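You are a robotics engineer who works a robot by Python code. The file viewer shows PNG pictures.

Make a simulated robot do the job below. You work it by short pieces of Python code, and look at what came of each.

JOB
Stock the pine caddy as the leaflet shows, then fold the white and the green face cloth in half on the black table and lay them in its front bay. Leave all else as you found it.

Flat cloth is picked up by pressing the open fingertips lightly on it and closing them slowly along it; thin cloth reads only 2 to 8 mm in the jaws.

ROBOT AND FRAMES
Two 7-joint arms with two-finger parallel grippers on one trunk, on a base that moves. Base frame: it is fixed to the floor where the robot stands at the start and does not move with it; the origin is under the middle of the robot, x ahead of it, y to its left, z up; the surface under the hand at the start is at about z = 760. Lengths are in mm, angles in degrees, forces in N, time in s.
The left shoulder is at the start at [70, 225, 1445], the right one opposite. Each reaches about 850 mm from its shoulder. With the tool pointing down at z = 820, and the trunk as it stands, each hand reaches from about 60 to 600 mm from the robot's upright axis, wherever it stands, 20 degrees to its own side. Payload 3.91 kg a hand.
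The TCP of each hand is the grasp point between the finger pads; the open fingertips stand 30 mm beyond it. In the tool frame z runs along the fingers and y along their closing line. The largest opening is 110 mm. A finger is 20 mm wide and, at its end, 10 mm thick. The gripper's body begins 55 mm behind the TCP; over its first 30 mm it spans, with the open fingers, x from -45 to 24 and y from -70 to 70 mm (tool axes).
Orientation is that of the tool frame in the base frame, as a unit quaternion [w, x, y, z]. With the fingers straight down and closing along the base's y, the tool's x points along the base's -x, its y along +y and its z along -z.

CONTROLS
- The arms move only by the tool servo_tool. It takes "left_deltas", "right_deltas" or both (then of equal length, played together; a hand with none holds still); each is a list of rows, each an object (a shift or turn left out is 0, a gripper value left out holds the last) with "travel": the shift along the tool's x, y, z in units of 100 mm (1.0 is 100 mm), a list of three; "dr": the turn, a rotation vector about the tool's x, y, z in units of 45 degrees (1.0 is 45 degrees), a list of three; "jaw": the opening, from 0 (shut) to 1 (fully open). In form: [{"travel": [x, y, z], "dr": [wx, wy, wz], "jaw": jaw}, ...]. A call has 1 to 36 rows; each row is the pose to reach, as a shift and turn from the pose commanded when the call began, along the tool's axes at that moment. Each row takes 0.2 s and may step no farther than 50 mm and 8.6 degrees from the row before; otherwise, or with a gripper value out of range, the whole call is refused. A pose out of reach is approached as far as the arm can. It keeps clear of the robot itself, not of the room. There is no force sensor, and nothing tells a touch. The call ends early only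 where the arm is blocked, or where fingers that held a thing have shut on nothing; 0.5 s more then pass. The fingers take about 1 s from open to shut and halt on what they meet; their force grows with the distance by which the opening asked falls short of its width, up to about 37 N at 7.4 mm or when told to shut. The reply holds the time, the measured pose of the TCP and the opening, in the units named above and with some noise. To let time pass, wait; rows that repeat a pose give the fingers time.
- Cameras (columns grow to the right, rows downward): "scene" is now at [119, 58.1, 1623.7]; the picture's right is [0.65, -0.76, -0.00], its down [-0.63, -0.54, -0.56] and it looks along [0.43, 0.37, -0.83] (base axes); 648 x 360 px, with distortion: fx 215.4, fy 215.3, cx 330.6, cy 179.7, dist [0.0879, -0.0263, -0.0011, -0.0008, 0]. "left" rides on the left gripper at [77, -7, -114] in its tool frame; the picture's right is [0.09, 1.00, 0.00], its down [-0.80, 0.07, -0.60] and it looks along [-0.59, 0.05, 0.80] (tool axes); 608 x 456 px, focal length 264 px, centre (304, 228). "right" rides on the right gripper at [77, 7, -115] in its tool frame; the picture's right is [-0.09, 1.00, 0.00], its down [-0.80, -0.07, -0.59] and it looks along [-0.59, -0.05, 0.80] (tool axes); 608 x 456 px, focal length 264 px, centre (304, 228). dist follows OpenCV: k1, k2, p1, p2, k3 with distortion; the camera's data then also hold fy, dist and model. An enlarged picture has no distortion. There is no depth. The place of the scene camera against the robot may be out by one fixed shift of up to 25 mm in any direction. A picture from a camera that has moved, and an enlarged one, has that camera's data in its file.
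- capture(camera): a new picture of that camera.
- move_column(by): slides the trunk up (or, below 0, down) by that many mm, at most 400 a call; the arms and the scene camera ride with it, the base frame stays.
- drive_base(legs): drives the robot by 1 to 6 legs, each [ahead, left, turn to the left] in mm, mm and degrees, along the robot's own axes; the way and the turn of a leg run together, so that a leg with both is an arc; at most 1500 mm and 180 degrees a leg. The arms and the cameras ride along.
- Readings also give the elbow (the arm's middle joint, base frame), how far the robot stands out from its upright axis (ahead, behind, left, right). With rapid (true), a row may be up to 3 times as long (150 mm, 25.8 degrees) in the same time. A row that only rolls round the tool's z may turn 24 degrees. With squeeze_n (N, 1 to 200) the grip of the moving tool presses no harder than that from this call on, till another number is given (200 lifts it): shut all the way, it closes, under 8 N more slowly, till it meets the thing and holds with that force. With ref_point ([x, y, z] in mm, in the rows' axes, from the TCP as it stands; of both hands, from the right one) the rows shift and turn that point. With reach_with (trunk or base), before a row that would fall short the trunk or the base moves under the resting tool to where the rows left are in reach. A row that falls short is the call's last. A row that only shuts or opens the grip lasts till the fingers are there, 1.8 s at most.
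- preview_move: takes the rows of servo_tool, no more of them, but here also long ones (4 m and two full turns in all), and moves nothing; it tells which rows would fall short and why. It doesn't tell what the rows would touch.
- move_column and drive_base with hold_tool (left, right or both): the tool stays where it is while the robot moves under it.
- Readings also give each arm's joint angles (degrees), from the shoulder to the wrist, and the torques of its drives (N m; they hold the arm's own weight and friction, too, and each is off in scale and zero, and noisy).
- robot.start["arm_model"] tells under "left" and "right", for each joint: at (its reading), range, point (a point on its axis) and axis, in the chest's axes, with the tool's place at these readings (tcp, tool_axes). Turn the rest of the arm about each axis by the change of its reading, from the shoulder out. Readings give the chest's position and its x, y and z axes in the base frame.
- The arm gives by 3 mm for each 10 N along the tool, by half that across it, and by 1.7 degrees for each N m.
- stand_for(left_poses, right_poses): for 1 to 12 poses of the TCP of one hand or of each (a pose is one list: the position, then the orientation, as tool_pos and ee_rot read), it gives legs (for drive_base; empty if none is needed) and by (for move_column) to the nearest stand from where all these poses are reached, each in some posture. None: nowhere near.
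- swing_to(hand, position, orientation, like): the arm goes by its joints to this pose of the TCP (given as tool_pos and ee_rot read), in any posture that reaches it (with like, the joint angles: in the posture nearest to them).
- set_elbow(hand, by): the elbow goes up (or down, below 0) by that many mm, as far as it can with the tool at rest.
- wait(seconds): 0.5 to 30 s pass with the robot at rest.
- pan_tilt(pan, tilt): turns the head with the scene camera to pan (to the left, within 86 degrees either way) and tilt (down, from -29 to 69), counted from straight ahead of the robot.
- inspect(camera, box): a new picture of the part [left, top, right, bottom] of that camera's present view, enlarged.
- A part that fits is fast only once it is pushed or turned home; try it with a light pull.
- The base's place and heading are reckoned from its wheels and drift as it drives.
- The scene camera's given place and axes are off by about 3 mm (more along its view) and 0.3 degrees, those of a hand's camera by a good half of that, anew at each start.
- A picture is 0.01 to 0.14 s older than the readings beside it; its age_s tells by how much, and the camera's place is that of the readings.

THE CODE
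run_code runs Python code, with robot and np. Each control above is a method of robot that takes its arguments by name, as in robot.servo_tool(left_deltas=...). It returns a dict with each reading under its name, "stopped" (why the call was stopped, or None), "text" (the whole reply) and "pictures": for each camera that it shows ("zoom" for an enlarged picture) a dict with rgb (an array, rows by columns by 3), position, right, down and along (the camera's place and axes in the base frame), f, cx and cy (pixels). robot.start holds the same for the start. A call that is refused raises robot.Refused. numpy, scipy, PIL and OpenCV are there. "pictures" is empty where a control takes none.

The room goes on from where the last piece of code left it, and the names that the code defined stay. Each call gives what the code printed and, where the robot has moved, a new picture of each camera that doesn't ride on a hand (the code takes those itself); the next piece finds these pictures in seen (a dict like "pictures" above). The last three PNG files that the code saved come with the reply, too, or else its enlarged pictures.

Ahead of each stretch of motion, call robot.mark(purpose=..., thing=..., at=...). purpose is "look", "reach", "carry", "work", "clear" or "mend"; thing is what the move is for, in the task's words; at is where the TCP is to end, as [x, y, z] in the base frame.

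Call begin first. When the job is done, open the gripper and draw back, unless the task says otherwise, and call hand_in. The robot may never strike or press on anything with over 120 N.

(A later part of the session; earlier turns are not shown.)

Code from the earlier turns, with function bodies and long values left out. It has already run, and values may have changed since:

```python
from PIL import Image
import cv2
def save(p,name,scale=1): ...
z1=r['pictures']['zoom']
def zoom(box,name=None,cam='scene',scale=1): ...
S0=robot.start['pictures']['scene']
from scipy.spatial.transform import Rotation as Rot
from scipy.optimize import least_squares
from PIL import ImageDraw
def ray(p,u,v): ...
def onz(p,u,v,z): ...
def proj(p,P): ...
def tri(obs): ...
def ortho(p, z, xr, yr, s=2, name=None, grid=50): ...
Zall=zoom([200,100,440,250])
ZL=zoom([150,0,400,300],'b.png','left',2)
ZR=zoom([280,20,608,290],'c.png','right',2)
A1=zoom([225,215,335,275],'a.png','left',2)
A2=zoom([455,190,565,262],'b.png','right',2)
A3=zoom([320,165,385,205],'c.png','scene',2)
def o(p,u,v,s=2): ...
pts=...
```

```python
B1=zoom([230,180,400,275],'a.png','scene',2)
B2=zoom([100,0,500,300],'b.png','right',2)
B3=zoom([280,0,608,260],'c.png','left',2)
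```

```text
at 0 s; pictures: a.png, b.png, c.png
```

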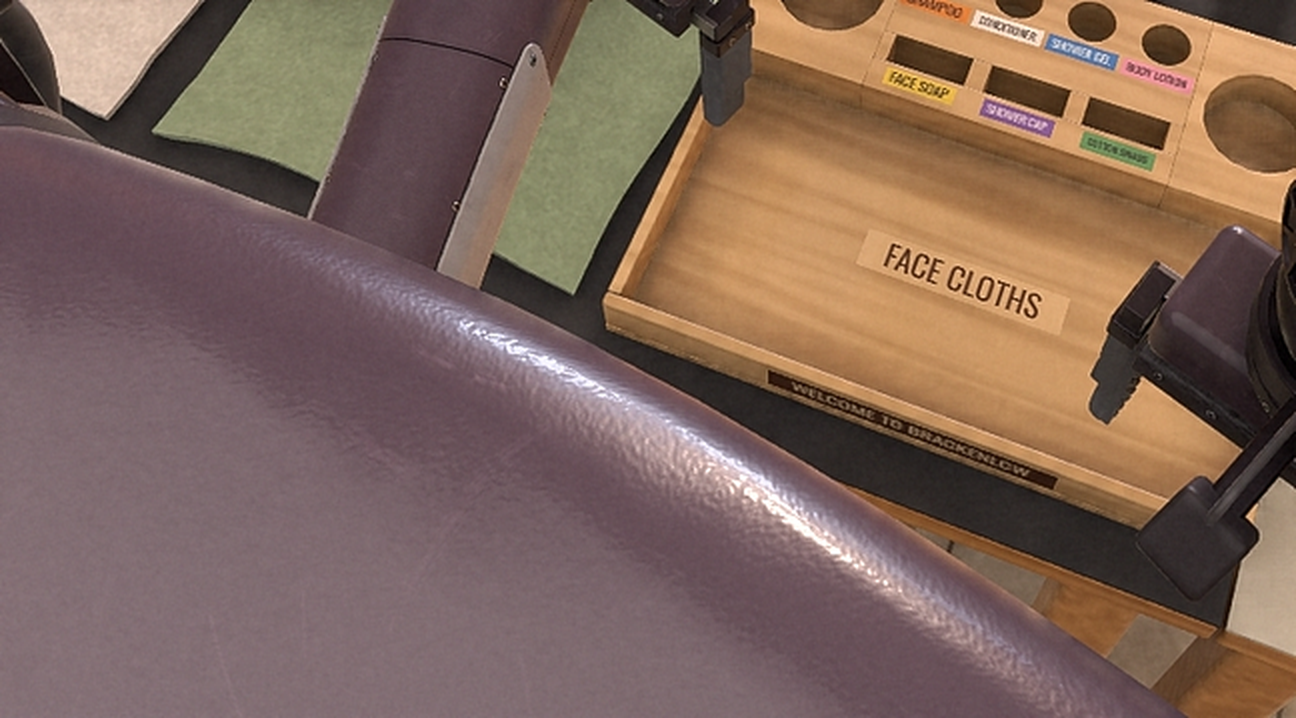

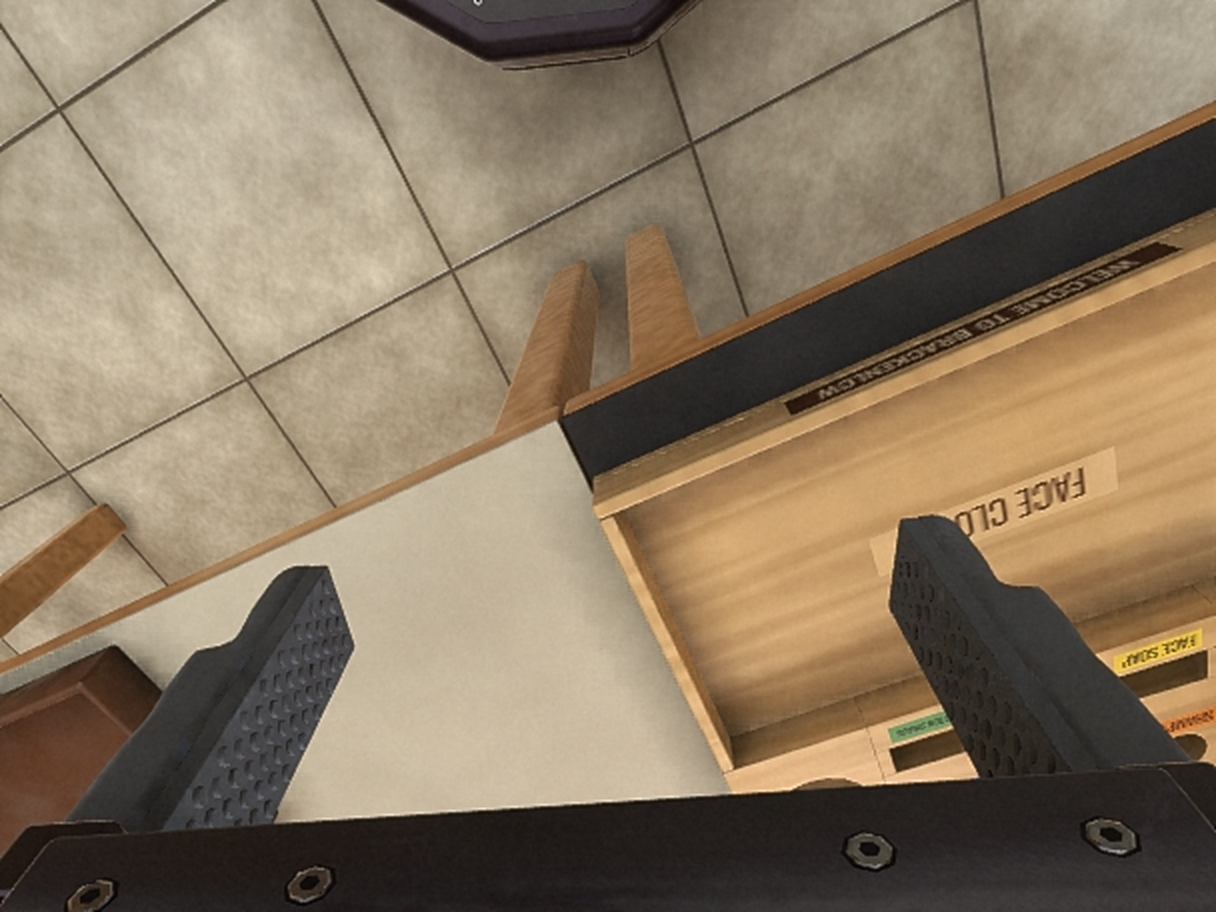

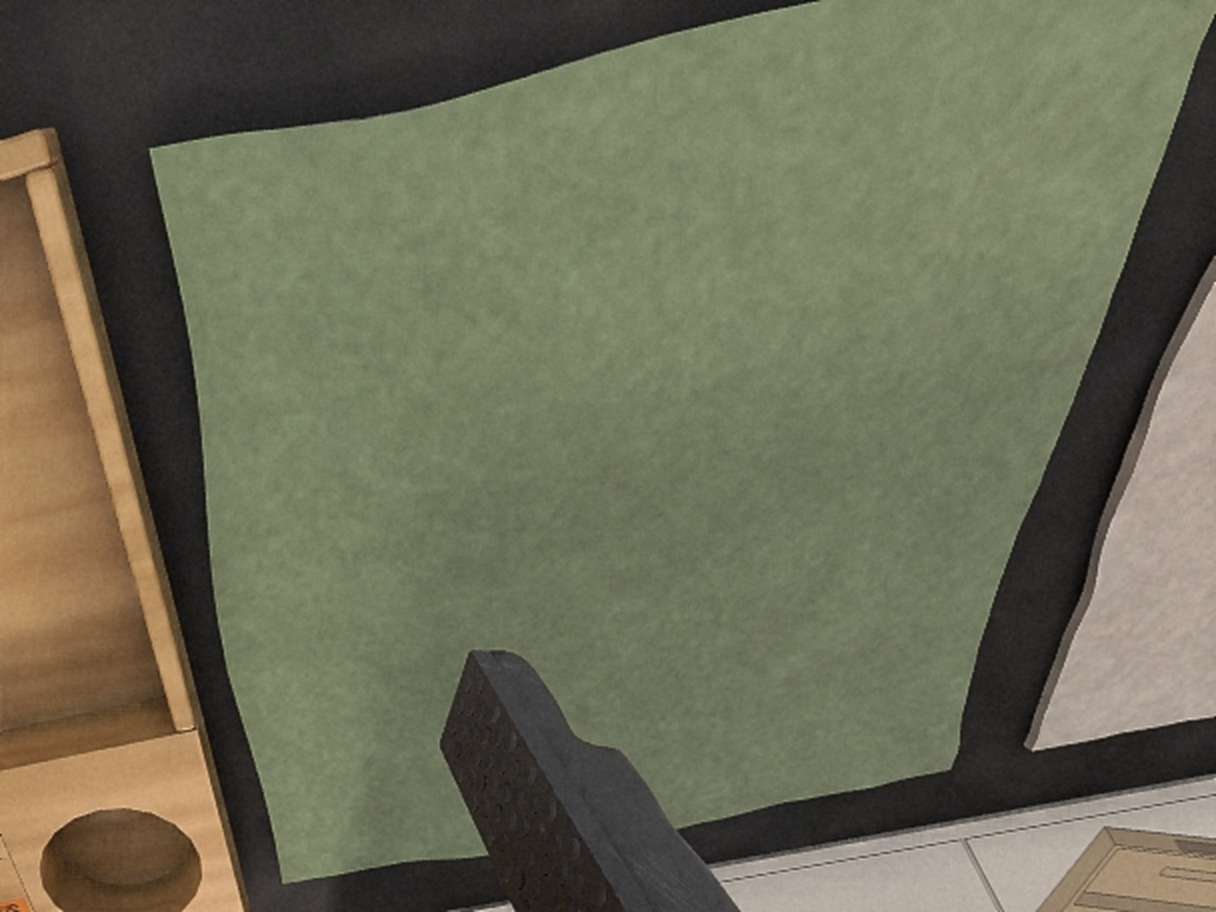

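```python
C1=zoom([258,112,345,165])
pts.update({
 'g_nr':[o(B3,150,150),None,o(B1,572,294)],
 'g_fl':[o(B3,953,769),None,o(C1,379,569)],
 'w_fr':[o(B3,1031,749),None,o(C1,306,551)],
 'fc_nl':[o(ZL,396,455),o(ZR,737,430),o(B1,857,264)],
 'fc_fl':[o(ZL,421,511),o(ZR,743,478),o(B1,868,229)],
 'fc_nr':[o(ZL,137,521),o(ZR,466,531),o(B1,1061,333)],
 'fc_fr':[o(ZL,172,569),None,o(B1,1069,297)],
 'sign_r_bot':[None,o(B2,783,400),o(B1,1055,489)],
 'sign_l_top':[None,o(B2,1183,248),o(B1,768,369)],
 'cad_nl_bot':[None,o(ZR,1065,73),o(B1,607,329)],
})
def adj(p,d):
    q=dict(p); R=Rot.from_rotvec(np.radians(d[3:6])).as_matrix()
    q['position']=p['position']+d[:3]
    for k in ('right','down','along'): q[k]=R@p[k]
    return q
keys=list(pts)
X0=[tri([a for a in pts[k] if a])[0] for k in keys]
def res(x):
    D=x[:18].reshape(3,6); X=x[18:].reshape(-1,3); r=[]
    for k,P in zip(keys,X):
        for i,a in enumerate(pts[k]):
            if a:
                p,u,v=a; q=adj(p,D[i]); r+=list((proj(q,P)-[u,v])/0.8)
    r+=list(D[0,:3]/1.2)+list(D[0,3:]/0.12)+list(D[1,:3]/1.2)+list(D[1,3:]/0.12)+list(D[2,:3]/14)+list(D[2,3:]/0.2)
    return np.array(r)
sol=least_squares(res,np.r_[np.zeros(18),np.ravel(X0)],loss='soft_l1')
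D=sol.x[:18].reshape(3,6); print(D, np.sqrt(np.mean(sol.fun**2)))
for k,P in zip(keys,sol.x[18:].reshape(-1,3)): print(k,P)
Dsc=D[2].copy()
C2=zoom([330,125,425,185])
print('base',onz(B2,560/2,60/2,250),onz(B2,560/2,60/2,150),onz(B2,560/2,60/2,350))
print('leg foot',onz(B2,645/2,228/2,0),onz(B2,578/2,263/2,0))
print('table edge',onz(B2,565/2,408/2,760),onz(B2,1215/2,110/2,760),onz(ZL,0,182/2,760),onz(ZL,535/2,0,760))
```

```text
[[  0.37  -0.19  -0.16  -0.02   0.     0.01]
 [ -0.29   0.25   0.1    0.01   0.02   0.09]
 [-11.94 -10.01   9.83   0.06  -0.06  -0.5 ]] 0.4814741535337073
seam_top [531.05 332.47 801.26]
seam_bot [530.87 332.37 772.86]
slot_nl [553.13 332.02 801.32]
slot_fl [571.8  338.37 801.62]
slot_fr [586.91 292.61 802.2 ]
lab_nl [539.1  324.14 802.17]
far_l [615.58 452.04 801.63]
seam_far [642.32 370.43 802.71]
cloth_far [600.91 464.72 770.8 ]
fc_nl [450.59 270.42 771.58]
corner_nl [331.24 355.05 797.83]
g_nr [333.94 381.34 767.93]
g_fl [514.41 730.67 770.58]
w_fr [506.13 765.37 762.95]
fc_fl [472.59 278.32 773.34]
fc_nr [489.09 157.92 772.13]
fc_fr [510.34 166.45 772.88]
sign_r_bot [411.32 109.36 783.85]
sign_l_top [362.03 262.08 794.88]
cad_nl_bot [331.08 353.43 766.39]
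base [263.81  -6.23 250.  ] [260.17 -11.96 150.  ] [267.44  -0.5  350.  ]
leg foot [427.83  63.7    0.  ] [459.29 -24.5    0.  ]
table edge [413.38   8.01 760.  ] [320.41 279.33 760.  ] [369.2 143.7 760. ] [305.46 328.96 760.  ]
at 0 s; pictures: 020_zoom.png, 021_zoom.png
```

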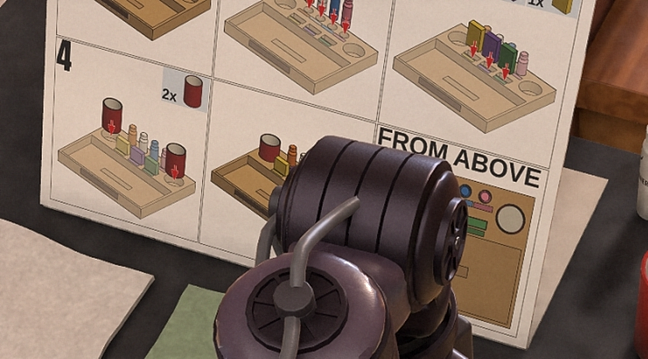

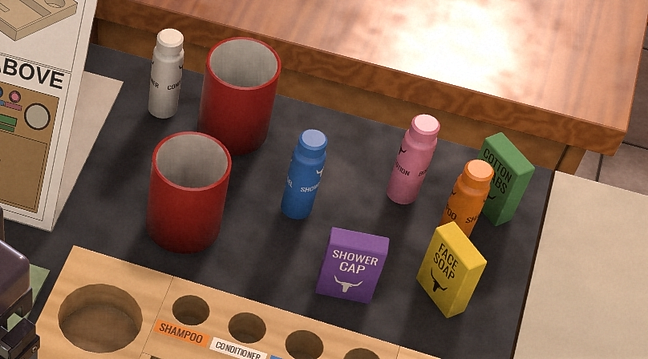

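```python
c2=adj(C2,Dsc); a3=adj(A3,Dsc); b1=adj(B1,Dsc); zall=adj(Zall,Dsc)
ZT=765
def hgt(p,top,bot,z0=ZT):
    B=onz(p,bot[0]/2,bot[1]/2,z0)
    d=ray(p,top[0]/2,top[1]/2); t=((B[:2]-p['position'][:2])@d[:2])/(d[:2]@d[:2]); T=p['position']+d*t
    return B,T
for n,t,b in [('white',(340,75),(326,215)),('blue',(627,274),(594,413)),('pink',(852,245),(804,385)),('cup1',(383,323),(366,450)),
  ('purpleL',(660,482),(631,585)),('purpleR',(776,504),(738,607)),('yelA',(872,459),(832,555)),('yelB',(942,541),(895,636)),('yelC',(974,523),(927,619)),('grB',(1038,351),(996,452))]:
    print(n,*hgt(c2,t,b))
th=np.arctan2(452.04-355.05,615.58-331.24); print(np.degrees(th))
for uv in [(690,213),(858,266),(1028,320),(1202,374),(419,238),(570,349),(750,408),(546,411),(727,469),(794,422),(978,481),(960,543),(1023,494),(1212,556),(1195,620)]:
    print(uv,onz(a3,uv[0]/2,uv[1]/2,801.5))
print('hole dia',np.linalg.norm(onz(a3,634/2,213/2,801.5)-onz(a3,746/2,213/2,801.5)),np.linalg.norm(onz(a3,293/2,238/2,801.5)-onz(a3,546/2,238/2,801.5)))
print('cup dia',np.linalg.norm(onz(c2,303/2,323/2,850)-onz(c2,463/2,323/2,850)))
print('bottle dia',np.linalg.norm(onz(c2,563/2,405/2,770)-onz(c2,626/2,417/2,770)),'cap',np.linalg.norm(onz(c2,600/2,276/2,840)-onz(c2,656/2,280/2,840)))
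print('far edge',onz(c2,180/2,88/2,ZT),onz(c2,1110/2,343/2,ZT))
print('counter',onz(c2,1250/2,265/2,820), onz(c2,1250/2,265/2,900))
```

```text
white [814.15 509.14 765.  ] [813.99 509.38 850.78]
blue [795.88 349.1  765.  ] [795.64 349.64 852.7 ]
pink [868.36 288.15 765.  ] [868.28 288.4  852.92]
cup1 [715.54 412.03 765.  ] [715.45 412.19 846.3 ]
purpleL [729.24 285.57 765.  ] [729.1  285.93 833.6 ]
purpleR [748.34 245.85 765.  ] [748.5  245.33 834.42]
yelA [796.32 230.37 765.  ] [796.52 229.64 829.26]
yelB [777.38 189.25 765.  ] [777.69 187.76 830.49]
yelC [793.26 183.63 765.  ] [793.44 182.71 830.47]
grB [889.31 205.64 765.  ] [889.02 207.09 829.68]
18.8348023520284
(690, 213) [625.81 340.52 801.5 ]
(858, 266) [640.57 297.09 801.5 ]
(1028, 320) [655.13 253.91 801.5 ]
(1202, 374) [670.08 210.76 801.5 ]
(419, 238) [573.52 389.75 801.5 ]
(570, 349) [571.67 338.42 801.5 ]
(750, 408) [587.09 292.63 801.5 ]
(546, 411) [552.87 331.55 801.5 ]
(727, 469) [568.72 286.3  801.5 ]
(794, 422) [590.92 281.66 801.5 ]
(978, 481) [606.61 236.25 801.5 ]
(960, 543) [588.83 229.47 801.5 ]
(1023, 494) [610.75 225.52 801.5 ]
(1212, 556) [626.12 179.82 801.5 ]
(1195, 620) [608.05 173.22 801.5 ]
hole dia 29.417267240766055 66.16694129826261
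cup dia 64.14895696482002
bottle dia 27.250525335804177 cap 22.883722454979896
far edge [835.04 612.73 765.  ] [976.67 197.93 765.  ]
counter [999.36 164.14 820.  ] [911.61 152.73 900.  ]
at 0 s; pictures: none, as the robot has not moved
```

```python
TH=np.radians(18.83)
U=np.array([np.cos(TH),np.sin(TH),0]); V=np.array([-np.sin(TH),np.cos(TH),0]); Zv=np.array([0,0,1.])
def uv(P): P=np.asarray(P); return np.array([P@U,P@V,P[2]])
def xyz(u,v,z): return U*u+V*v+Zv*z
zz=adj(z1,Dsc)
bl=onz(zz,160,253,ZT); br=onz(zz,436,334,ZT); print('leaflet bottom',uv(bl),uv(br),np.linalg.norm(bl-br))
for z in (950,1000,1030,1060,1100):
    a=onz(zz,167,27,z); b=onz(zz,481,101,z); print(z,uv(a),uv(b),np.linalg.norm(a-b))
print('flap',uv(onz(c2,247/2,163/2,ZT)))
s0=adj(S0,Dsc)
for z in (1480,1520,1550):
    print('chest',z,onz(s0,215,196,z),onz(s0,340,245,z),onz(s0,460,330,z))
items0={}
for n,t,z in [('white',(340,75),852),('blue',(627,274),852),('pink',(852,245),852),('orange',(957,340),852),('cup1',(383,323),847),('cup2',(487,126),847),('purple',(720,479),831),('yellow',(923,491),831),('green',(1020,307),831)]:
    items0[n]=onz(c2,t[0]/2,t[1]/2,z); print(n,uv(items0[n]))
for n,cs in [('purple',[(665,455),(779,476),(776,504),(660,482)]),('yellow',[(906,442),(974,523),(942,541),(872,459)]),('green',[(1001,264),(1069,337),(1038,351),(972,277)])]:
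    P=[uv(onz(c2,a/2,b/2,831)) for a,b in cs]; d=(P[1]-P[0]+P[2]-P[3])/2; e=(P[3]-P[0]+P[2]-P[1])/2
    print(n,np.degrees(np.arctan2(d[1],d[0])),np.linalg.norm(d),np.linalg.norm(e))
for nm,P in [('h0',[625.81,340.52,801.5]),('h3',[670.08,210.76,801.5]),('cupL',[573.52,389.75,801.5]),('s0',[570.09,312.2,801.5]),('s2',[608,199.5,801.5]),('gnr',[334,381,768]),('gfr',[601,465,768]),('gfl',[514,731,768]),('wfr',[506,765,768])]: print(nm,uv(P))
def quat(yaw,tilt=0,tiltdir=0):
    # yaw 0: fingers down, closing along base y, camera on the -x side
    R0=np.array([[-1,0,0],[0,1,0],[0,0,-1.]])
    R=Rot.from_euler('z',yaw,degrees=True).as_matrix()@R0
    ax=np.array([np.sin(np.radians(tiltdir)),-np.cos(np.radians(tiltdir)),0])
    R=Rot.from_rotvec(ax*np.radians(tilt)).as_matrix()@R
    q=Rot.from_matrix(R).as_quat(); return [q[3],q[0],q[1],q[2]]
poses=[list(items0[n][:2])+[850]+quat(18.8+90) for n in ('white','pink','orange','green','cup2')]+[[625,340,860]+quat(108.8),[608,199,860]+quat(108.8)]
r=robot.stand_for(right_poses=[[float(a) for a in p] for p in poses]); print(r['text'])
```

```text
leaflet bottom [757.26 681.25 765.  ] [764.23 259.39 765.  ] 421.919128948533
950 [1006.77  767.43  950.  ] [1011.64  293.48  950.  ] 473.97161406166083
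1000 [ 941.67  712.09 1000.  ] [ 946.19  272.81 1000.  ] 439.3008676609758
1030 [ 902.61  678.89 1030.  ] [ 906.92  260.42 1030.  ] 418.49841982056506
1060 [ 863.55  645.69 1060.  ] [ 867.64  248.02 1060.  ] 397.69597198015407
1100 [ 811.48  601.42 1100.  ] [ 815.28  231.48 1100.  ] 369.9593748596061
flap [952.91 263.98 765.  ]
chest 1480 [ 114.67  176.57 1480.  ] [ 148.36   74.59 1480.  ] [ 155.77   -6.38 1480.  ]
chest 1520 [ 112.69  143.09 1520.  ] [ 137.6    67.69 1520.  ] [ 143.08    7.81 1520.  ]
chest 1550 [ 111.2   117.99 1550.  ] [ 129.53   62.51 1550.  ] [ 133.56   18.46 1550.  ]
white [933.56 219.07 852.  ]
blue [866.58  74.18 852.  ]
pink [915.83  -7.31 852.  ]
orange [880.29 -57.11 852.  ]
cup1 [809.58 159.08 847.  ]
cup2 [932.2  152.17 847.  ]
purple [794.63  13.82 831.  ]
yellow [817.91 -61.55 831.  ]
green [928.28 -79.66 831.  ]
purple -82.28523374674533 45.011546096577426 14.143494392159303
yellow -132.46342344907424 44.955656021587735 16.88307477493077
green -132.75034205565134 44.875848165883745 15.719740538466388
h0 [702.22 120.31 801.5 ]
h3 [702.24 -16.8  801.5 ]
cupL [668.62 183.78 801.5 ]
s0 [640.35 111.49 801.5 ]
s2 [639.85  -7.42 801.5 ]
gnr [439.1  252.81 768.  ]
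gfr [718.92 246.13 768.  ]
gfl [722.43 525.98 768.  ]
wfr [725.83 560.74 768.  ]
legs: [[300.0, 450.0, 0.0], [0.0, 0.0, 15.0]]
by: -200.0
at 0 s; pictures: scene
```

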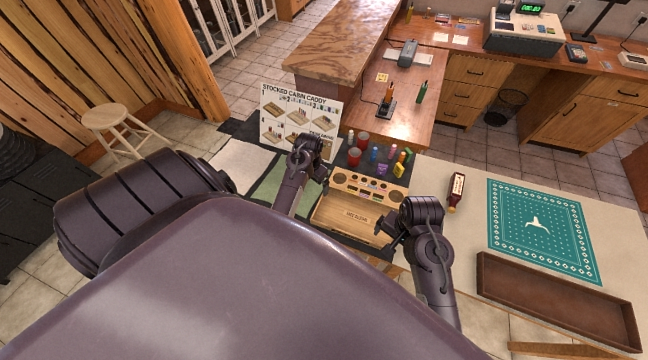

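```python
def q2R(q): return Rot.from_quat([q[1],q[2],q[3],q[0]]).as_matrix()
def R2q(R): q=Rot.from_matrix(R).as_quat(); return [float(q[3]),float(q[0]),float(q[1]),float(q[2])]
ST=dict(robot.start)
CMD={h:[np.array(ST[h+'_tool_pos'],float),q2R(ST[h+'_ee_rot']),1.0] for h in ('left','right')}
def row_of(h,P,R,jaw=None):
    P0,R0,_=CMD[h]
    d={'travel':[float(a) for a in R0.T@(np.asarray(P)-P0)/100],'dr':[float(a) for a in np.degrees(Rot.from_matrix(R0.T@R).as_rotvec())/45]}
    if jaw is not None: d['jaw']=float(np.clip(jaw,0,1))
    return d
def preview(h,poses):
    r=robot.preview_move(**{h+'_deltas':[row_of(h,P,R) for P,R in poses]}); return r['text']
Rd=q2R(quat(0))
for z in (830,900,1000):
    print(z,preview('right',[([300,-20,z],Rd)]+[([x,0,z],Rd) for x in (250,200,150,100,50,0)]))
# finger outline from the right hand camera
Rt=q2R(ST['right_ee_rot']); Pt=np.array(ST['right_tool_pos'])
def tool_pt(p,u,v,xplane,Pt=Pt,Rt=Rt):
    oo=Rt.T@(p['position']-Pt); d=Rt.T@ray(p,u,v); return oo+d*(xplane-oo[0])/d[0]
for a in [(901,519),(940,516),(962,530),(1000,582),(1036,588),(1100,665),(1190,762),(327,567),(290,568),(235,642),(192,652),(75,818)]:
    print(a,tool_pt(B2,a[0]/2,a[1]/2,10))
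```

```text
830 right hand would fall short: row 7 (row 7: the arm would meet the robot's body; short by 46.0 mm and 0.0 degrees; no clear posture reaches the last pose from here; it does with the base 0.0 mm ahead and 100.0 to the left; it does with the tool turned by [-21.0, 21.0, 0.0] degrees about the base axes; with reach_with the robot looks for a place from which the rows are in reach)
900 right hand would fall short: row 7 (row 7: the arm would meet the robot's body; short by 46.0 mm and 0.0 degrees; no clear posture reaches the last pose from here; it does with the base 0.0 mm ahead and 100.0 to the left; it does with the tool turned by [-21.0, 21.0, 0.0] degrees about the base axes; with reach_with the robot looks for a place from which the rows are in reach)
1000 right hand would fall short: row 7 (row 7: the arm would meet the robot's body; short by 46.0 mm and 0.0 degrees; the last pose is in reach with the trunk moved by -700.0 mm; with reach_with the robot looks for a place from which the rows are in reach)
(901, 519) [10.   52.98 25.31]
(940, 516) [10.   60.11 25.22]
(962, 530) [10.   61.98 18.82]
(1000, 582) [10.   61.47 -0.42]
(1036, 588) [10.   66.02 -3.12]
(1100, 665) [ 10.    65.81 -24.49]
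(1190, 762) [ 10.    66.61 -44.44]
(327, 567) [ 10.   -56.76  25.01]
(290, 568) [ 10.   -64.43  25.91]
(235, 642) [ 10.   -64.96  -0.57]
(192, 652) [ 10.   -71.5   -2.74]
(75, 818) [ 10.   -69.88 -41.34]
at 0 s; pictures: scene
```

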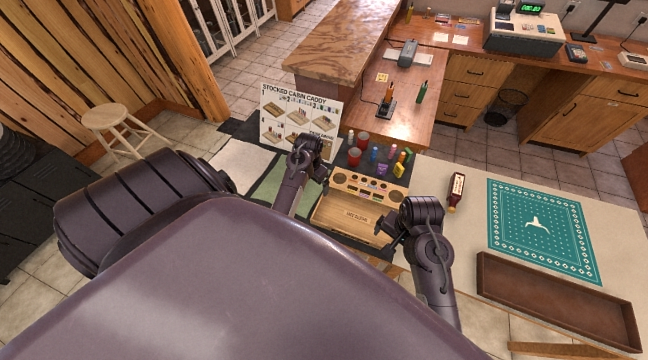

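```python
import time
AM=robot.start['arm_model']
def fk(h,q):
    m=AM[h]; R=np.eye(3); t=np.zeros(3); pts_=[]
    for i in range(7):
        p=np.array(m['point'][i]); a=np.array(m['axis'][i]); a=a/np.linalg.norm(a)
        pts_.append(R@p+t)
        Ri=Rot.from_rotvec(a*np.radians(q[i]-m['at'][i])).as_matrix()
        t=R@(p-Ri@p)+t; R=R@Ri
    return R@np.array(m['tcp'])+t, R@np.array(m['tool_axes']).T, pts_
def Rtool(yaw,tilt=0,tiltdir=0):  # relative to the table frame; tiltdir: where the fingers point
    return q2R(quat(yaw+np.degrees(TH),tilt,tiltdir+np.degrees(TH)))
def ik(h,P,R,stand,q0=None):
    u,v,hd,zc=stand; C=xyz(u,v,zc); Rc=Rot.from_euler('z',hd+np.degrees(TH),degrees=True).as_matrix()
    Pl=Rc.T@(P-C); Rl=Rc.T@R; rg=np.array(AM[h]['range']); q0=np.array(AM[h]['at']) if q0 is None else q0
    def f(q):
        p,r,_=fk(h,q); return np.r_[p-Pl,200*Rot.from_matrix(r@Rl.T).as_rotvec(),0.01*(q-q0)]
    s=least_squares(f,np.clip(q0,rg[:,0]+4,rg[:,1]-4),bounds=(rg[:,0]+3,rg[:,1]-3),max_nfev=40)
    return s.x,np.linalg.norm(s.fun[:6]),uv(Rc@fk(h,s.x)[2][3]+C)
T=[('white',xyz(933,219,835),Rtool(90,20,90)),('green',xyz(928,-80,815),Rtool(47)),('greenup',xyz(928,-80,930),Rtool(47)),('cup2',xyz(932,152,835),Rtool(90)),('h0',xyz(702,120,920),Rtool(90)),('s0',xyz(640,111,825),Rtool(90)),('s0up',xyz(640,111,930),Rtool(90)),('s2up',xyz(640,-7,930),Rtool(90)),('cupR',xyz(668,-81,940),Rtool(90))]
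for stand in [(320,290,0,1320),(280,290,15,1320)]:
    print(stand)
    for n,P,R in T:
        q,e,el=ik('right',P,R,stand); print(' ',n,np.round(q),round(e,1),np.round(el))
```

```text
(320, 290, 0, 1320)
  white [ 44.  -6.   5.  31. -38. -70. -53.] 0.0 [ 608.   91. 1119.]
  green [ 44.  16.   3.  27. -29. -71. -33.] 0.0 [ 603.  -20. 1129.]
  greenup [ 40.  11.  18.  54. -37. -96. -31.] 0.0 [ 589.    1. 1107.]
  cup2 [ 44.   0. -13.  35. -39. -76. -42.] 0.0 [ 609.   66. 1118.]
  h0 [  -9.  -11.    3.  115.  -34. -109.  -62.] 0.0 [ 362.  121. 1026.]
  s0 [-19.  -2.   4. 110. -56. -91. -39.] 0.0 [ 309.   75. 1030.]
  s0up [ -22.  -10.    1.  128.  -29. -108.  -67.] 0.0 [ 297.  115. 1038.]
  s2up [ -14.  -17.   26.  127.  -28. -108.  -93.] 0.0 [ 332.  144. 1036.]
  cupR [  -1.  -13.   38.  119.  -27. -112. -104.] 0.0 [ 396.  120. 1025.]
(280, 290, 15, 1320)
  white [ 39.   7.  17.  37. -50. -71. -44.] 0.0 [ 610.  101. 1103.]
  green [ 36.  28.  18.  31. -35. -72. -30.] 0.0 [ 605.   -9. 1120.]
  greenup [ 34.  20.  35.  57. -38. -98. -34.] 0.0 [ 596.   21. 1099.]
  cup2 [ 38.  13.   2.  43. -47. -78. -38.] 0.0 [ 609.   75. 1102.]
  h0 [  -9.  -13.   20.  119.  -29. -108.  -69.] 0.0 [ 359.  139. 1027.]
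  s0 [-21.  -9.  23. 113. -56. -90. -44.] 0.0 [ 307.  103. 1035.]
  s0up [ -23.  -14.   17.  131.  -21. -106.  -76.] 0.0 [ 292.  127. 1043.]
  s2up [ -17.  -15.   37.  129.   -6. -107. -109.] 0.0 [ 320.  135. 1035.]
  cupR [  -3.  -10.   52.  120.  -11. -111. -117.] 0.0 [ 392.  122. 1022.]
at 0 s; pictures: none, as the robot has not moved
```

```python
T0=time.time()
def upd(r):
    global ST
    ST=r
def sync(h):
    CMD[h][0]=np.array(ST[h+'_tool_pos'],float); CMD[h][1]=q2R(ST[h+'_ee_rot'])
def brief(r):
    print('t',r['time_s'],'stopped',r['stopped'],'base',r.get('robot x, y, heading'),'chest',r.get('chest position'))
    for h in ('left','right'): print(' ',h,uv(r[h+'_tool_pos']),'open',r[h+'_opening'],'q',r[h+'_joint angles'])
def leg_to(u,v):
    x,y,hd=ST['robot x, y, heading']; d=xyz(u,v,0)[:2]-[x,y]; c,s=np.cos(np.radians(hd)),np.sin(np.radians(hd))
    return [float(c*d[0]+s*d[1]),float(-s*d[0]+c*d[1]),0.0]
robot.mark(purpose='reach',thing='bottles for the pine caddy',at=[float(a) for a in xyz(672,395,913)])
r=robot.drive_base(legs=[[40,255,28.7]]); upd(r); brief(r)
print(uv(r['robot x, y, heading'][:2]+[0]))
if not r['stopped']:
    r=robot.drive_base(legs=[leg_to(310,290)]); upd(r); brief(r)
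    print(r['text'][:300])
```

```text
t 2.6 stopped None base [-23.5, 251.7, 29.2] chest [-20.0, 255.1, 1444.8]
  left [387.03 699.63 972.3 ] open 110.0 q [-1.9, -1.4, 27.3, 98.7, -3.5, -96.3, -24.0]
  right [ 421.27  350.17 1038.4 ] open 110.0 q [4.1, -3.6, -41.0, 100.8, -0.4, -106.2, 41.4]
[ 59.   245.81   0.  ]
t 5.4 stopped None base [202.2, 377.1, 29.1] chest [206.2, 379.6, 1444.8]
  left [640.83 744.93 972.4 ] open 110.0 q [-1.9, -1.4, 27.3, 98.7, -3.5, -96.3, -24.0]
  right [ 675.23  395.32 1038.3 ] open 110.0 q [4.1, -3.6, -41.0, 100.8, -0.4, -106.2, 41.4]
time_s: 5.4
left_tool_pos: [366.1, 911.9, 972.4]
left_ee_rot: [-0.001, -0.25, 0.968, -0.001]
left_opening: 110.0
left_joint angles: [-1.9, -1.4, 27.3, 98.7, -3.5, -96.3, -24.0]
left_joint torques: [4.76, 3.32, -0.18, 12.43, -0.01, -0.07, -0.02]
left_elbow: [161.0, 612.0, 1144.0]
right_tool_pos: [511
at 5 s; pictures: scene
```

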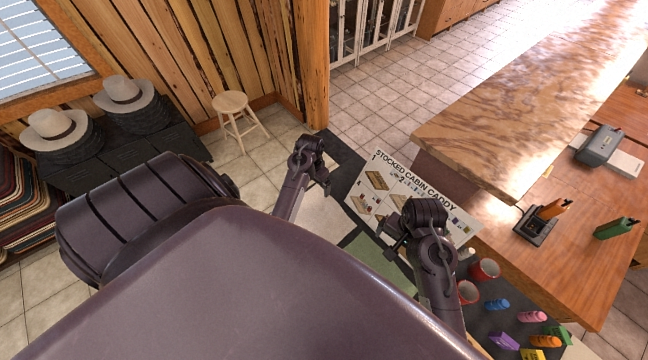

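```python
r=robot.move_column(by=-120); upd(r); brief(r)
robot.mark(purpose='look',thing='pine caddy and its items',at=ST['right_tool_pos'])
r=robot.pan_tilt(pan=-30,tilt=64); upd(r)
sync('left'); sync('right')
S1=robot.capture(camera='scene')['pictures']['scene']
print({k:v for k,v in S1.items() if k!='rgb'})
def zoom_at(P,half,name=None,cam='scene',scale=2,base=None):
    b=base if base is not None else robot.capture(camera=cam)['pictures'][cam]
    c=proj(b,P); H,W=b['rgb'].shape[:2]; hw=half; hh=half*H/W
    x0=min(max(c[0]-hw,0),W-2*hw); y0=min(max(c[1]-hh,0),H-2*hh)
    return zoom([float(x0),float(y0),float(x0+2*hw),float(y0+2*hh)],name,cam,scale)
E1=zoom_at(xyz(870,70,810),70,'a.png')
E2=zoom_at(xyz(660,50,800),70,'b.png')
```

```text
t 7.3 stopped None base [202.2, 377.1, 29.2] chest [205.4, 378.9, 1324.9]
  left [641.02 744.87 853.7 ] open 110.0 q [-1.8, -1.4, 27.4, 98.7, -3.7, -96.4, -23.8]
  right [674.73 395.39 919.1 ] open 110.0 q [4.2, -3.7, -41.0, 100.7, -0.3, -106.2, 41.3]
{'position': array([ 322.3,  402.5, 1492.3]), 'right': array([-0.02, -1.  ,  0.  ]), 'down': array([-0.9 ,  0.01, -0.44]), 'along': array([ 0.44, -0.01, -0.9 ]), 'f': 215.4, 'cx': 330.6, 'cy': 179.7, 'fy': 215.3, 'dist': array([ 0.09, -0.03, -0.  , -0.  ,  0.  ]), 'model': 'radial', 'age_s': 0.044}
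at 9 s; pictures: scene, a.png, b.png
```

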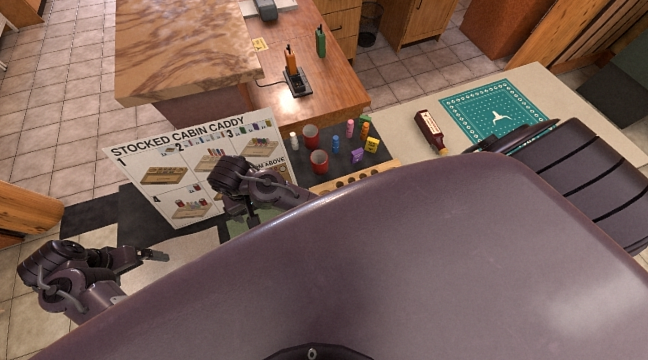

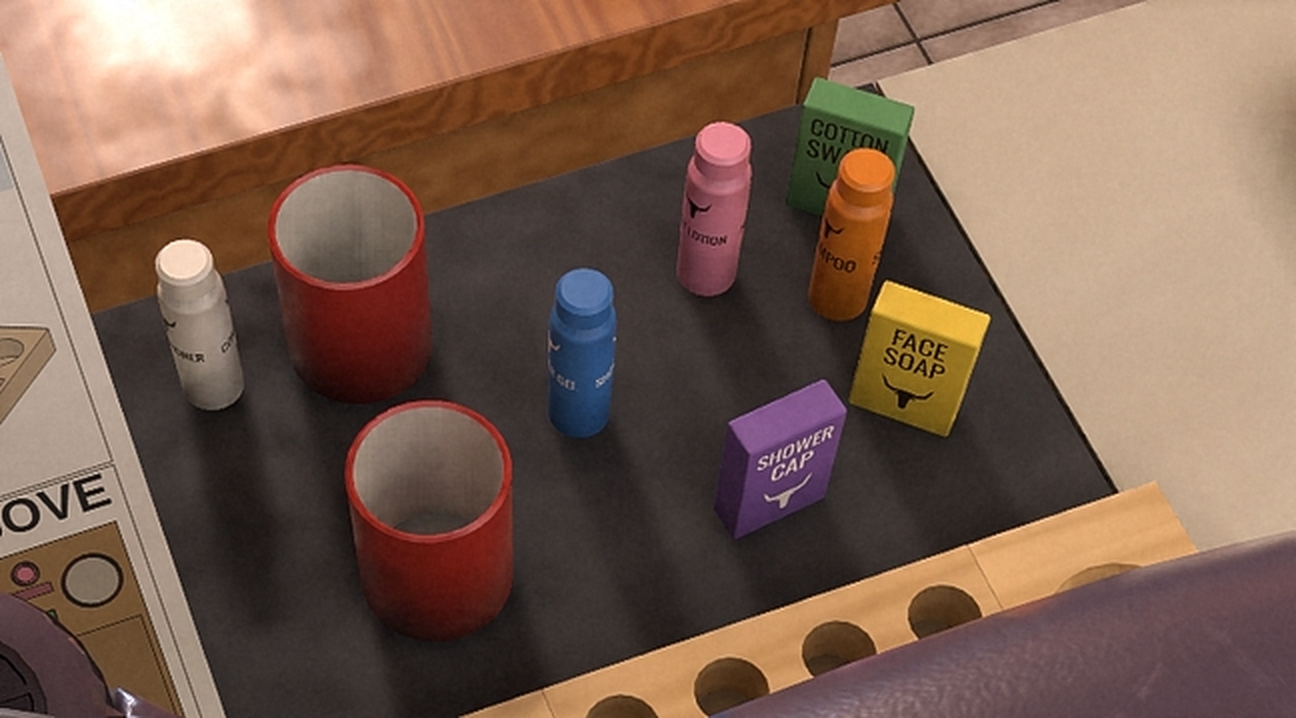

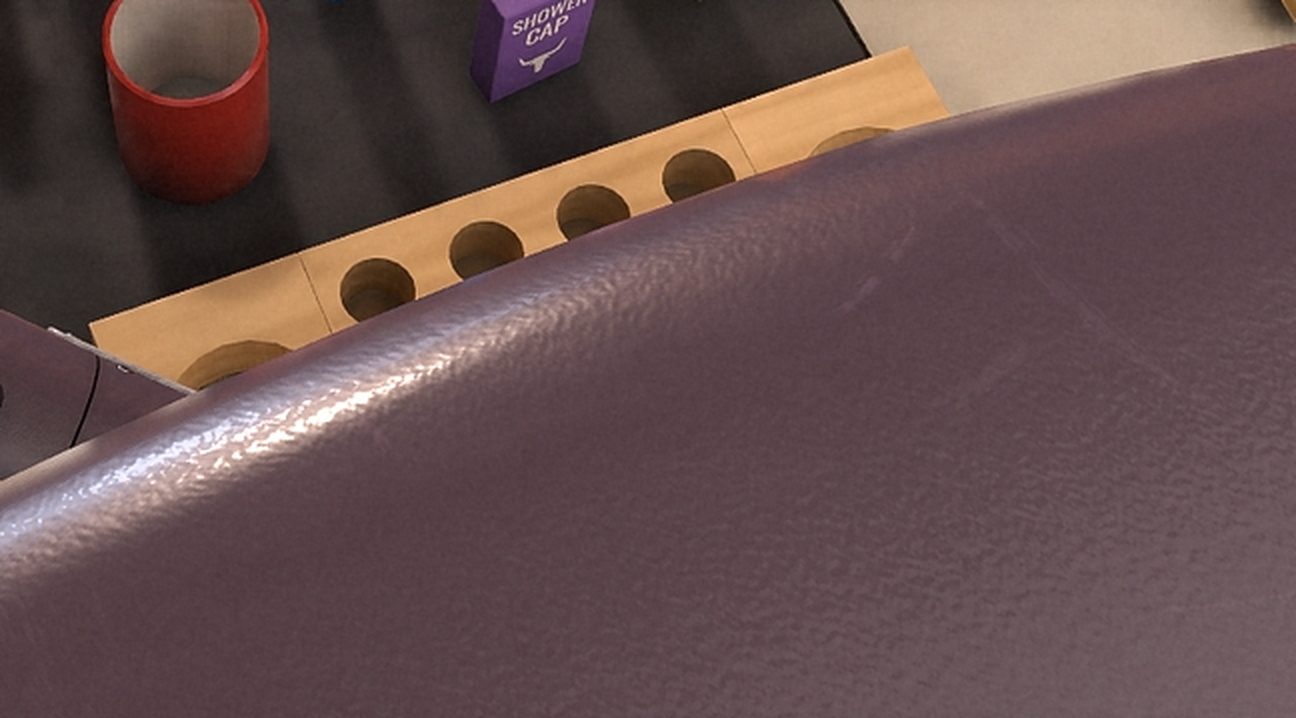

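```python
def sadj(p):
    hd=ST['robot x, y, heading'][2]; Rz=Rot.from_euler('z',hd,degrees=True).as_matrix()
    return adj(p,np.r_[Rz@Dsc[:3],0,0,Dsc[5]])
e1=sadj(E1); e2=sadj(E2)
for n,a in [('h0',(378,292)),('h1',(487,254)),('h2',(593,216)),('h3',(699,180)),('farL',(89,324)),('farR',(907,46)),('seam',(299,253))]: print(n,uv(onz(e2,a[0]/2,a[1]/2,801.5)))
print(uv([615.58,452.04,801.6]),uv([642.32,370.43,802]))
old={'white':(340,75),'blue':(627,274),'pink':(852,245),'orange':(957,340),'cup1':(383,323),'cup2':(487,126),'purple':(720,479),'yellow':(923,491),'green':(1020,307)}
new={'white':(184,261),'blue':(585,291),'pink':(723,143),'orange':(866,169),'cup1':(429,471),'cup2':(347,228),'purple':(786,414),'yellow':(930,313),'green':(858,106)}
for n in old:
    X,e=tri([o(c2,*old[n]),o(e1,*new[n])]); print(n,uv(X),np.round(e,1),uv(onz(e1,new[n][0]/2,new[n][1]/2,items0[n][2])))
# counter edge: two lines
for z in (770,790,810,830,850):
    print(z,'old',uv(onz(c2,700/2,127/2,z))[0].round(),'new',uv(onz(e1,300/2,128/2,z))[0].round())
print('far edge',uv(onz(e1,500/2,195/2,765)))
for n,cs in [('purple',[(728,425),(824,379),(846,407),(748,453)]),('yellow',[(886,281),(991,316),(978,346),(872,311)]),('green',[(815,78),(914,106),(904,135),(805,106)])]:
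    P=[uv(onz(e1,a/2,b/2,831)) for a,b in cs]; d=(P[1]-P[0]+P[2]-P[3])/2; e=(P[3]-P[0]+P[2]-P[1])/2
    print(n,np.mean(P,0),np.degrees(np.arctan2(d[1],d[0])),np.linalg.norm(d),np.linalg.norm(e))
print('leaflet top right',uv(onz(sadj(S1),272,108,1028)))
```

```text
h0 [713.24 122.07 801.5 ]
h1 [713.78  76.43 801.5 ]
h2 [714.74  31.02 801.5 ]
h3 [714.9  -14.86 801.5 ]
farL [738.72 230.56 801.5 ]
farR [ 741.82 -121.38  801.5 ]
seam [739.32 144.85 801.5 ]
[728.54 229.16 801.6 ] [727.5  143.29 802.  ]
white [954.92 222.61 835.01] [2.9 2.9] [944.55 222.2  852.  ]
blue [882.98  74.33 837.91] [2.4 2.4] [875.72  76.89 852.  ]
pink [936.8   -8.77 834.67] [2.5 2.5] [926.27  -3.31 852.  ]
orange [904.02 -60.42 832.17] [3.4 3.4] [893.52 -53.2  852.  ]
cup1 [827.54 160.69 830.71] [3.2 3.2] [820.87 161.26 847.  ]
cup2 [950.96 154.   831.91] [2.4 2.4] [941.8  155.14 847.  ]
purple [814.76  12.3  811.55] [3.3 3.3] [806.9  17.2 831. ]
yellow [841.58 -65.35 808.71] [3.5 3.5] [831.7  -57.28 831.  ]
green [955.18 -83.64 808.39] [3.1 3.1] [941.31 -74.44 831.  ]
770 old 1048.0 new 1066.0
790 old 1026.0 new 1048.0
810 old 1005.0 new 1031.0
830 old 983.0 new 1013.0
850 old 962.0 new 996.0
far edge [1000.35   69.26  765.  ]
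purple [806.01  17.26 831.  ] -81.48122844890464 45.212181611431944 15.215975450862471
yellow [831.32 -57.79 831.  ] -132.84795266076554 44.97421161186336 16.388332070896045
green [941.04 -74.94 831.  ] -130.96039047167767 44.46004664751694 16.76317951267969
leaflet top right [ 911.78  263.09 1028.  ]
at 9 s; pictures: none, as the robot has not moved
```

```python
def mj(s): s=np.clip(s,0,1); return 0.5*(s**3*(10-15*s+6*s*s))+0.5*(s*s*(3-2*s))
def plan(h,wps):
    # wps: list of dict(P,R,jaw,T,ov): overlapping sub-moves; returns a function of time and the duration
    P0,R0,j0=CMD[h]; segs=[]; t=0; Pp,Rp,jp=P0,R0,j0
    for i,w in enumerate(wps):
        P=np.asarray(w.get('P',Pp),float); R=w.get('R',Rp); j=w.get('jaw',jp)
        rv=Rot.from_matrix(Rp.T@R).as_rotvec(); dP=P-Pp
        T=w.get('T') or max(0.5,0.35+np.linalg.norm(dP)/w.get('v',190),np.degrees(np.linalg.norm(rv))/w.get('w',24))
        t0=max(0,t-w.get('ov',0.3)) if i else 0
        segs.append((t0,T,dP,rv,j-jp)); t=max(t,t0+T); Pp,Rp,jp=P,R,j
    def f(tt):
        P=P0.copy(); R=R0.copy(); j=j0
        for t0,T,dP,rv,dj in segs:
            s=mj((tt-t0)/T); P=P+s*dP; R=R@Rot.from_rotvec(s*rv).as_matrix(); j+=s*dj
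        return P,R,j
    return f,t
def sample(plans):
    dur=max(t for f,t in plans.values()); n=max(1,int(np.ceil(dur/0.2-1e-6)))
    while True:
        S={h:[f(t*(i+1)/n) for i in range(n)] for h,(f,t) in plans.items()}; ok=True
        for h,s in S.items():
            prev=CMD[h]
            for a in s:
                rv=np.degrees(Rot.from_matrix(prev[1].T@a[1]).as_rotvec())
                if np.linalg.norm(a[0]-prev[0])>48.5 or np.linalg.norm(rv)>8.4: ok=False
                prev=a
        if ok: return S,n
        n+=1
def play(S,n,dry=False,quiet=False,**kw):
    if dry:
        idx=np.unique(np.linspace(0,n-1,min(n,36)).round().astype(int))
        return robot.preview_move(**{h+'_deltas':[row_of(h,*s[i]) for i in idx] for h,s in S.items()})['text']
    for i0 in range(0,n,36):
        r=robot.servo_tool(**{h+'_deltas':[row_of(h,*a) for a in s[i0:i0+36]] for h,s in S.items()},**kw); upd(r)
        for h,s in S.items(): CMD[h]=list(s[min(n,i0+36)-1])
        bad=r['stopped'] or 'short' in r['text']
        if bad:
            print('!!',r['text'])
            for h in S: sync(h)
            break
    if not quiet:
        for h in S:
            e=np.array(r[h+'_tool_pos'])-CMD[h][0]; er=np.degrees(Rot.from_matrix(q2R(r[h+'_ee_rot'])@CMD[h][1].T).as_rotvec())
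            print(h,'t',r['time_s'],'rows',n,'at',uv(r[h+'_tool_pos']),'err',uv(e),'rot',uv(er),'open',r[h+'_opening'],'q',np.round(r[h+'_joint angles']),'chest z',r['chest position'][2])
    return r
def move(dry=False,quiet=False,kw={},**hw):
    S,n=sample({h:plan(h,w) for h,w in hw.items()}); return play(S,n,dry,quiet,**kw)
def mark(p,thing,P): robot.mark(purpose=p,thing=thing,at=[round(float(a),1) for a in P])
def cap(h,name=None,scale=2):
    p=robot.capture(camera=h)['pictures'][h]
    if name: save(p,name,scale)
    return p
W=[dict(P=xyz(700,200,935),R=Rtool(55),jaw=0.7,T=1.9),dict(P=xyz(887,-55,915),R=Rtool(100),jaw=0.4,T=2.2,ov=1.1)]
print(move(dry=True,right=W))
```

```text
right hand would fall short: row 5, 6, 7, 8, 9, 10, 11, 12, 13, 14, 15, 16, 17, 18, 19 (row 5: the arm would meet the robot's body; short by 23.0 mm and 5.0 degrees; another posture of the arm reaches the last pose; with reach_with the robot looks for a place from which the rows are in reach)
at 9 s; pictures: scene
```

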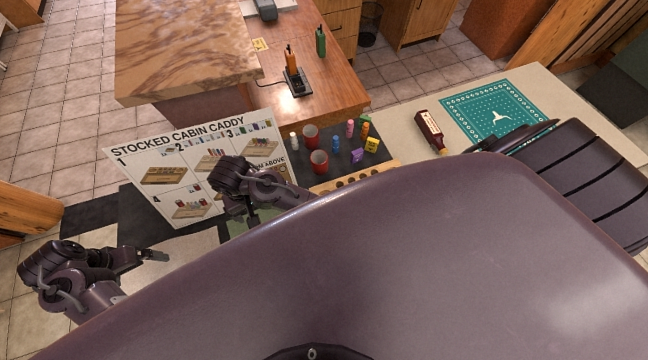

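```python
def short(t): return t[:210]
W=[dict(P=xyz(700,200,919),R=Rtool(10),T=1.9),dict(P=xyz(887,-55,915),R=Rtool(100),jaw=0.4,T=2.2,ov=1.1)]
print('A',short(move(dry=True,right=W)))
W=[dict(P=xyz(720,200,919),T=1.4),dict(P=xyz(887,-55,915),jaw=0.4,T=2.0,ov=0.9),dict(R=Rtool(100),T=3,ov=1.2)]
print('B',short(move(dry=True,right=W)))
base=[(xyz(720,200,919),Rtool(10)),(xyz(887,-55,915),Rtool(10)),(xyz(887,-55,915),Rtool(100))]
for nm,ps in [('h0',[(xyz(710,122,935),Rtool(90)),(xyz(710,122,845),Rtool(90))]),('h3',[(xyz(710,-15,935),Rtool(90))]),('s0',[(xyz(650,112,935),Rtool(90)),(xyz(650,112,835),Rtool(90))]),('s2',[(xyz(650,-7,935),Rtool(90))]),('cupL',[(xyz(678,185,945),Rtool(90))]),('cupR',[(xyz(678,-80,945),Rtool(90))]),('white',[(xyz(943,200,935),Rtool(90,20,90)),(xyz(943,222,835),Rtool(90,20,90)),(xyz(943,200,940),Rtool(90,20,90)),(xyz(712,76,940),Rtool(90,20,90))]),('green',[(xyz(940,-75,920),Rtool(48)),(xyz(940,-75,820),Rtool(48))])]:
    print(nm,short(preview('right',base+ps)))
```

```text
A right hand would fall short: row 10, 11, 12, 13, 14, 15, 16, 17, 18, 19, 20, 21, 22, 23, 24, 25 (row 10: the arm would meet the robot's body; short by 30.0 mm and 3.0 degrees; another posture of the arm reaches
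B right hand would fall short: row 7, 8, 9, 10, 11, 12, 13, 14, 15, 16, 17, 18, 19, 20, 21, 22, 23, 24, 25, 26, 27, 28, 29, 30, 31 (row 7: the arm would meet the robot's body; short by 45.0 mm and 0.0 degrees; an
h0 right hand would fall short: row 1, 2, 3, 4, 5 (row 1: the arm would meet the robot's body; short by 50.0 mm and 0.0 degrees; another posture of the arm reaches the last pose; with reach_with the robot looks fo
h3 right hand would fall short: row 1, 2, 3, 4 (row 1: the arm would meet the robot's body; short by 50.0 mm and 0.0 degrees; another posture of the arm reaches the last pose; with reach_with the robot looks for a
s0 right hand would fall short: row 1, 2, 3, 4, 5 (row 1: the arm would meet the robot's body; short by 50.0 mm and 0.0 degrees; another posture of the arm reaches the last pose; with reach_with the robot looks fo
s2 right hand would fall short: row 1, 2, 3, 4 (row 1: the arm would meet the robot's body; short by 50.0 mm and 0.0 degrees; another posture of the arm reaches the last pose; with reach_with the robot looks for a
cupL right hand would fall short: row 1, 2, 3, 4 (row 1: the arm would meet the robot's body; short by 50.0 mm and 0.0 degrees; another posture of the arm reaches the last pose; with reach_with the robot looks for a
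cupR right hand would fall short: row 1, 2, 3, 4 (row 1: the arm would meet the robot's body; short by 50.0 mm and 0.0 degrees; another posture of the arm reaches the last pose; with reach_with the robot looks for a
white right hand would fall short: row 1, 2, 3, 4, 5, 6, 7 (row 1: the arm would meet the robot's body; short by 50.0 mm and 0.0 degrees; another posture of the arm reaches the last pose; with reach_with the robot lo
green right hand would fall short: row 1, 2, 3, 4, 5 (row 1: the arm would meet the robot's body; short by 50.0 mm and 0.0 degrees; another posture of the arm reaches the last pose; with reach_with the robot looks fo
at 9 s; pictures: scene
```

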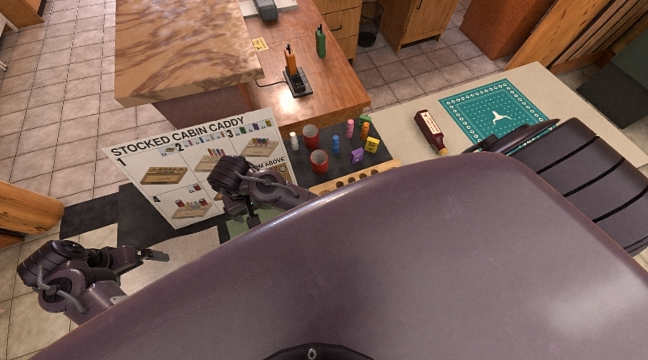

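```python
mark('reach','orange shampoo bottle',xyz(887,-55,915))
r=robot.set_elbow(hand='right',by=55); upd(r); brief(r); print(r['right_elbow'])
W=[dict(P=xyz(720,200,930),R=Rtool(55),jaw=0.7,T=1.9),dict(P=xyz(887,-55,915),R=Rtool(100),jaw=0.4,T=2.2,ov=1.1)]
print('A',short(move(dry=True,right=W)))
base=[(xyz(720,200,930),Rtool(55)),(xyz(887,-55,915),Rtool(100))]
for nm,ps in [('h0',[(xyz(710,122,935),Rtool(90)),(xyz(710,122,845),Rtool(90))]),('h3',[(xyz(710,-15,935),Rtool(90))]),('s0',[(xyz(650,112,935),Rtool(90)),(xyz(650,112,835),Rtool(90))]),('s2',[(xyz(650,-7,935),Rtool(90))]),('cupL',[(xyz(678,185,945),Rtool(90))]),('cupR',[(xyz(678,-80,945),Rtool(90))]),('white',[(xyz(943,200,935),Rtool(90,20,90)),(xyz(943,222,835),Rtool(90,20,90)),(xyz(943,200,940),Rtool(90,20,90)),(xyz(712,76,940),Rtool(90,20,90))]),('green',[(xyz(940,-75,920),Rtool(48)),(xyz(940,-75,820),Rtool(48))])]:
    print(nm,short(preview('right',base+ps)))
```

```text
t 9.7 stopped None base [202.2, 377.1, 29.1] chest [205.5, 379.0, 1324.7]
  left [640.8  744.84 852.7 ] open 110.0 q [-1.7, -1.4, 27.4, 98.5, -3.7, -96.4, -23.8]
  right [674.66 395.51 918.4 ] open 110.0 q [3.6, -4.5, -39.5, 100.6, -4.4, -106.2, 43.9]
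[386.0, 261.0, 1028.0]
A right hand would fall short: row 5, 6, 7, 8, 9, 10, 11, 12, 13, 14, 15, 16, 17, 18, 19 (row 5: the arm would meet the robot's body; short by 8.0 mm and 2.0 degrees; another posture of the arm reaches the last p
h0 right hand would fall short: row 1, 2, 3, 4 (row 1: the arm would meet the robot's body; short by 152.0 mm and 34.0 degrees; another posture of the arm reaches the last pose; with reach_with the robot looks for
h3 right hand would fall short: row 1, 2, 3 (row 1: the arm would meet the robot's body; short by 152.0 mm and 34.0 degrees; another posture of the arm reaches the last pose; with reach_with the robot looks for a 
s0 right hand would fall short: row 1, 2, 3, 4 (row 1: the arm would meet the robot's body; short by 152.0 mm and 34.0 degrees; another posture of the arm reaches the last pose; with reach_with the robot looks for
s2 right hand would fall short: row 1, 2, 3 (row 1: the arm would meet the robot's body; short by 152.0 mm and 34.0 degrees; another posture of the arm reaches the last pose; with reach_with the robot looks for a 
cupL right hand would fall short: row 1, 2, 3 (row 1: the arm would meet the robot's body; short by 152.0 mm and 34.0 degrees; another posture of the arm reaches the last pose; with reach_with the robot looks for a 
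cupR right hand would fall short: row 1, 2, 3 (row 1: the arm would meet the robot's body; short by 152.0 mm and 34.0 degrees; another posture of the arm reaches the last pose; with reach_with the robot looks for a 
white right hand would fall short: row 1, 2, 3, 4, 5, 6 (row 1: the arm would meet the robot's body; short by 152.0 mm and 34.0 degrees; another posture of the arm reaches the last pose; with reach_with the robot loo
green right hand would fall short: row 1, 2, 3, 4 (row 1: the arm would meet the robot's body; short by 152.0 mm and 34.0 degrees; another posture of the arm reaches the last pose; with reach_with the robot looks for
at 10 s; pictures: scene
```

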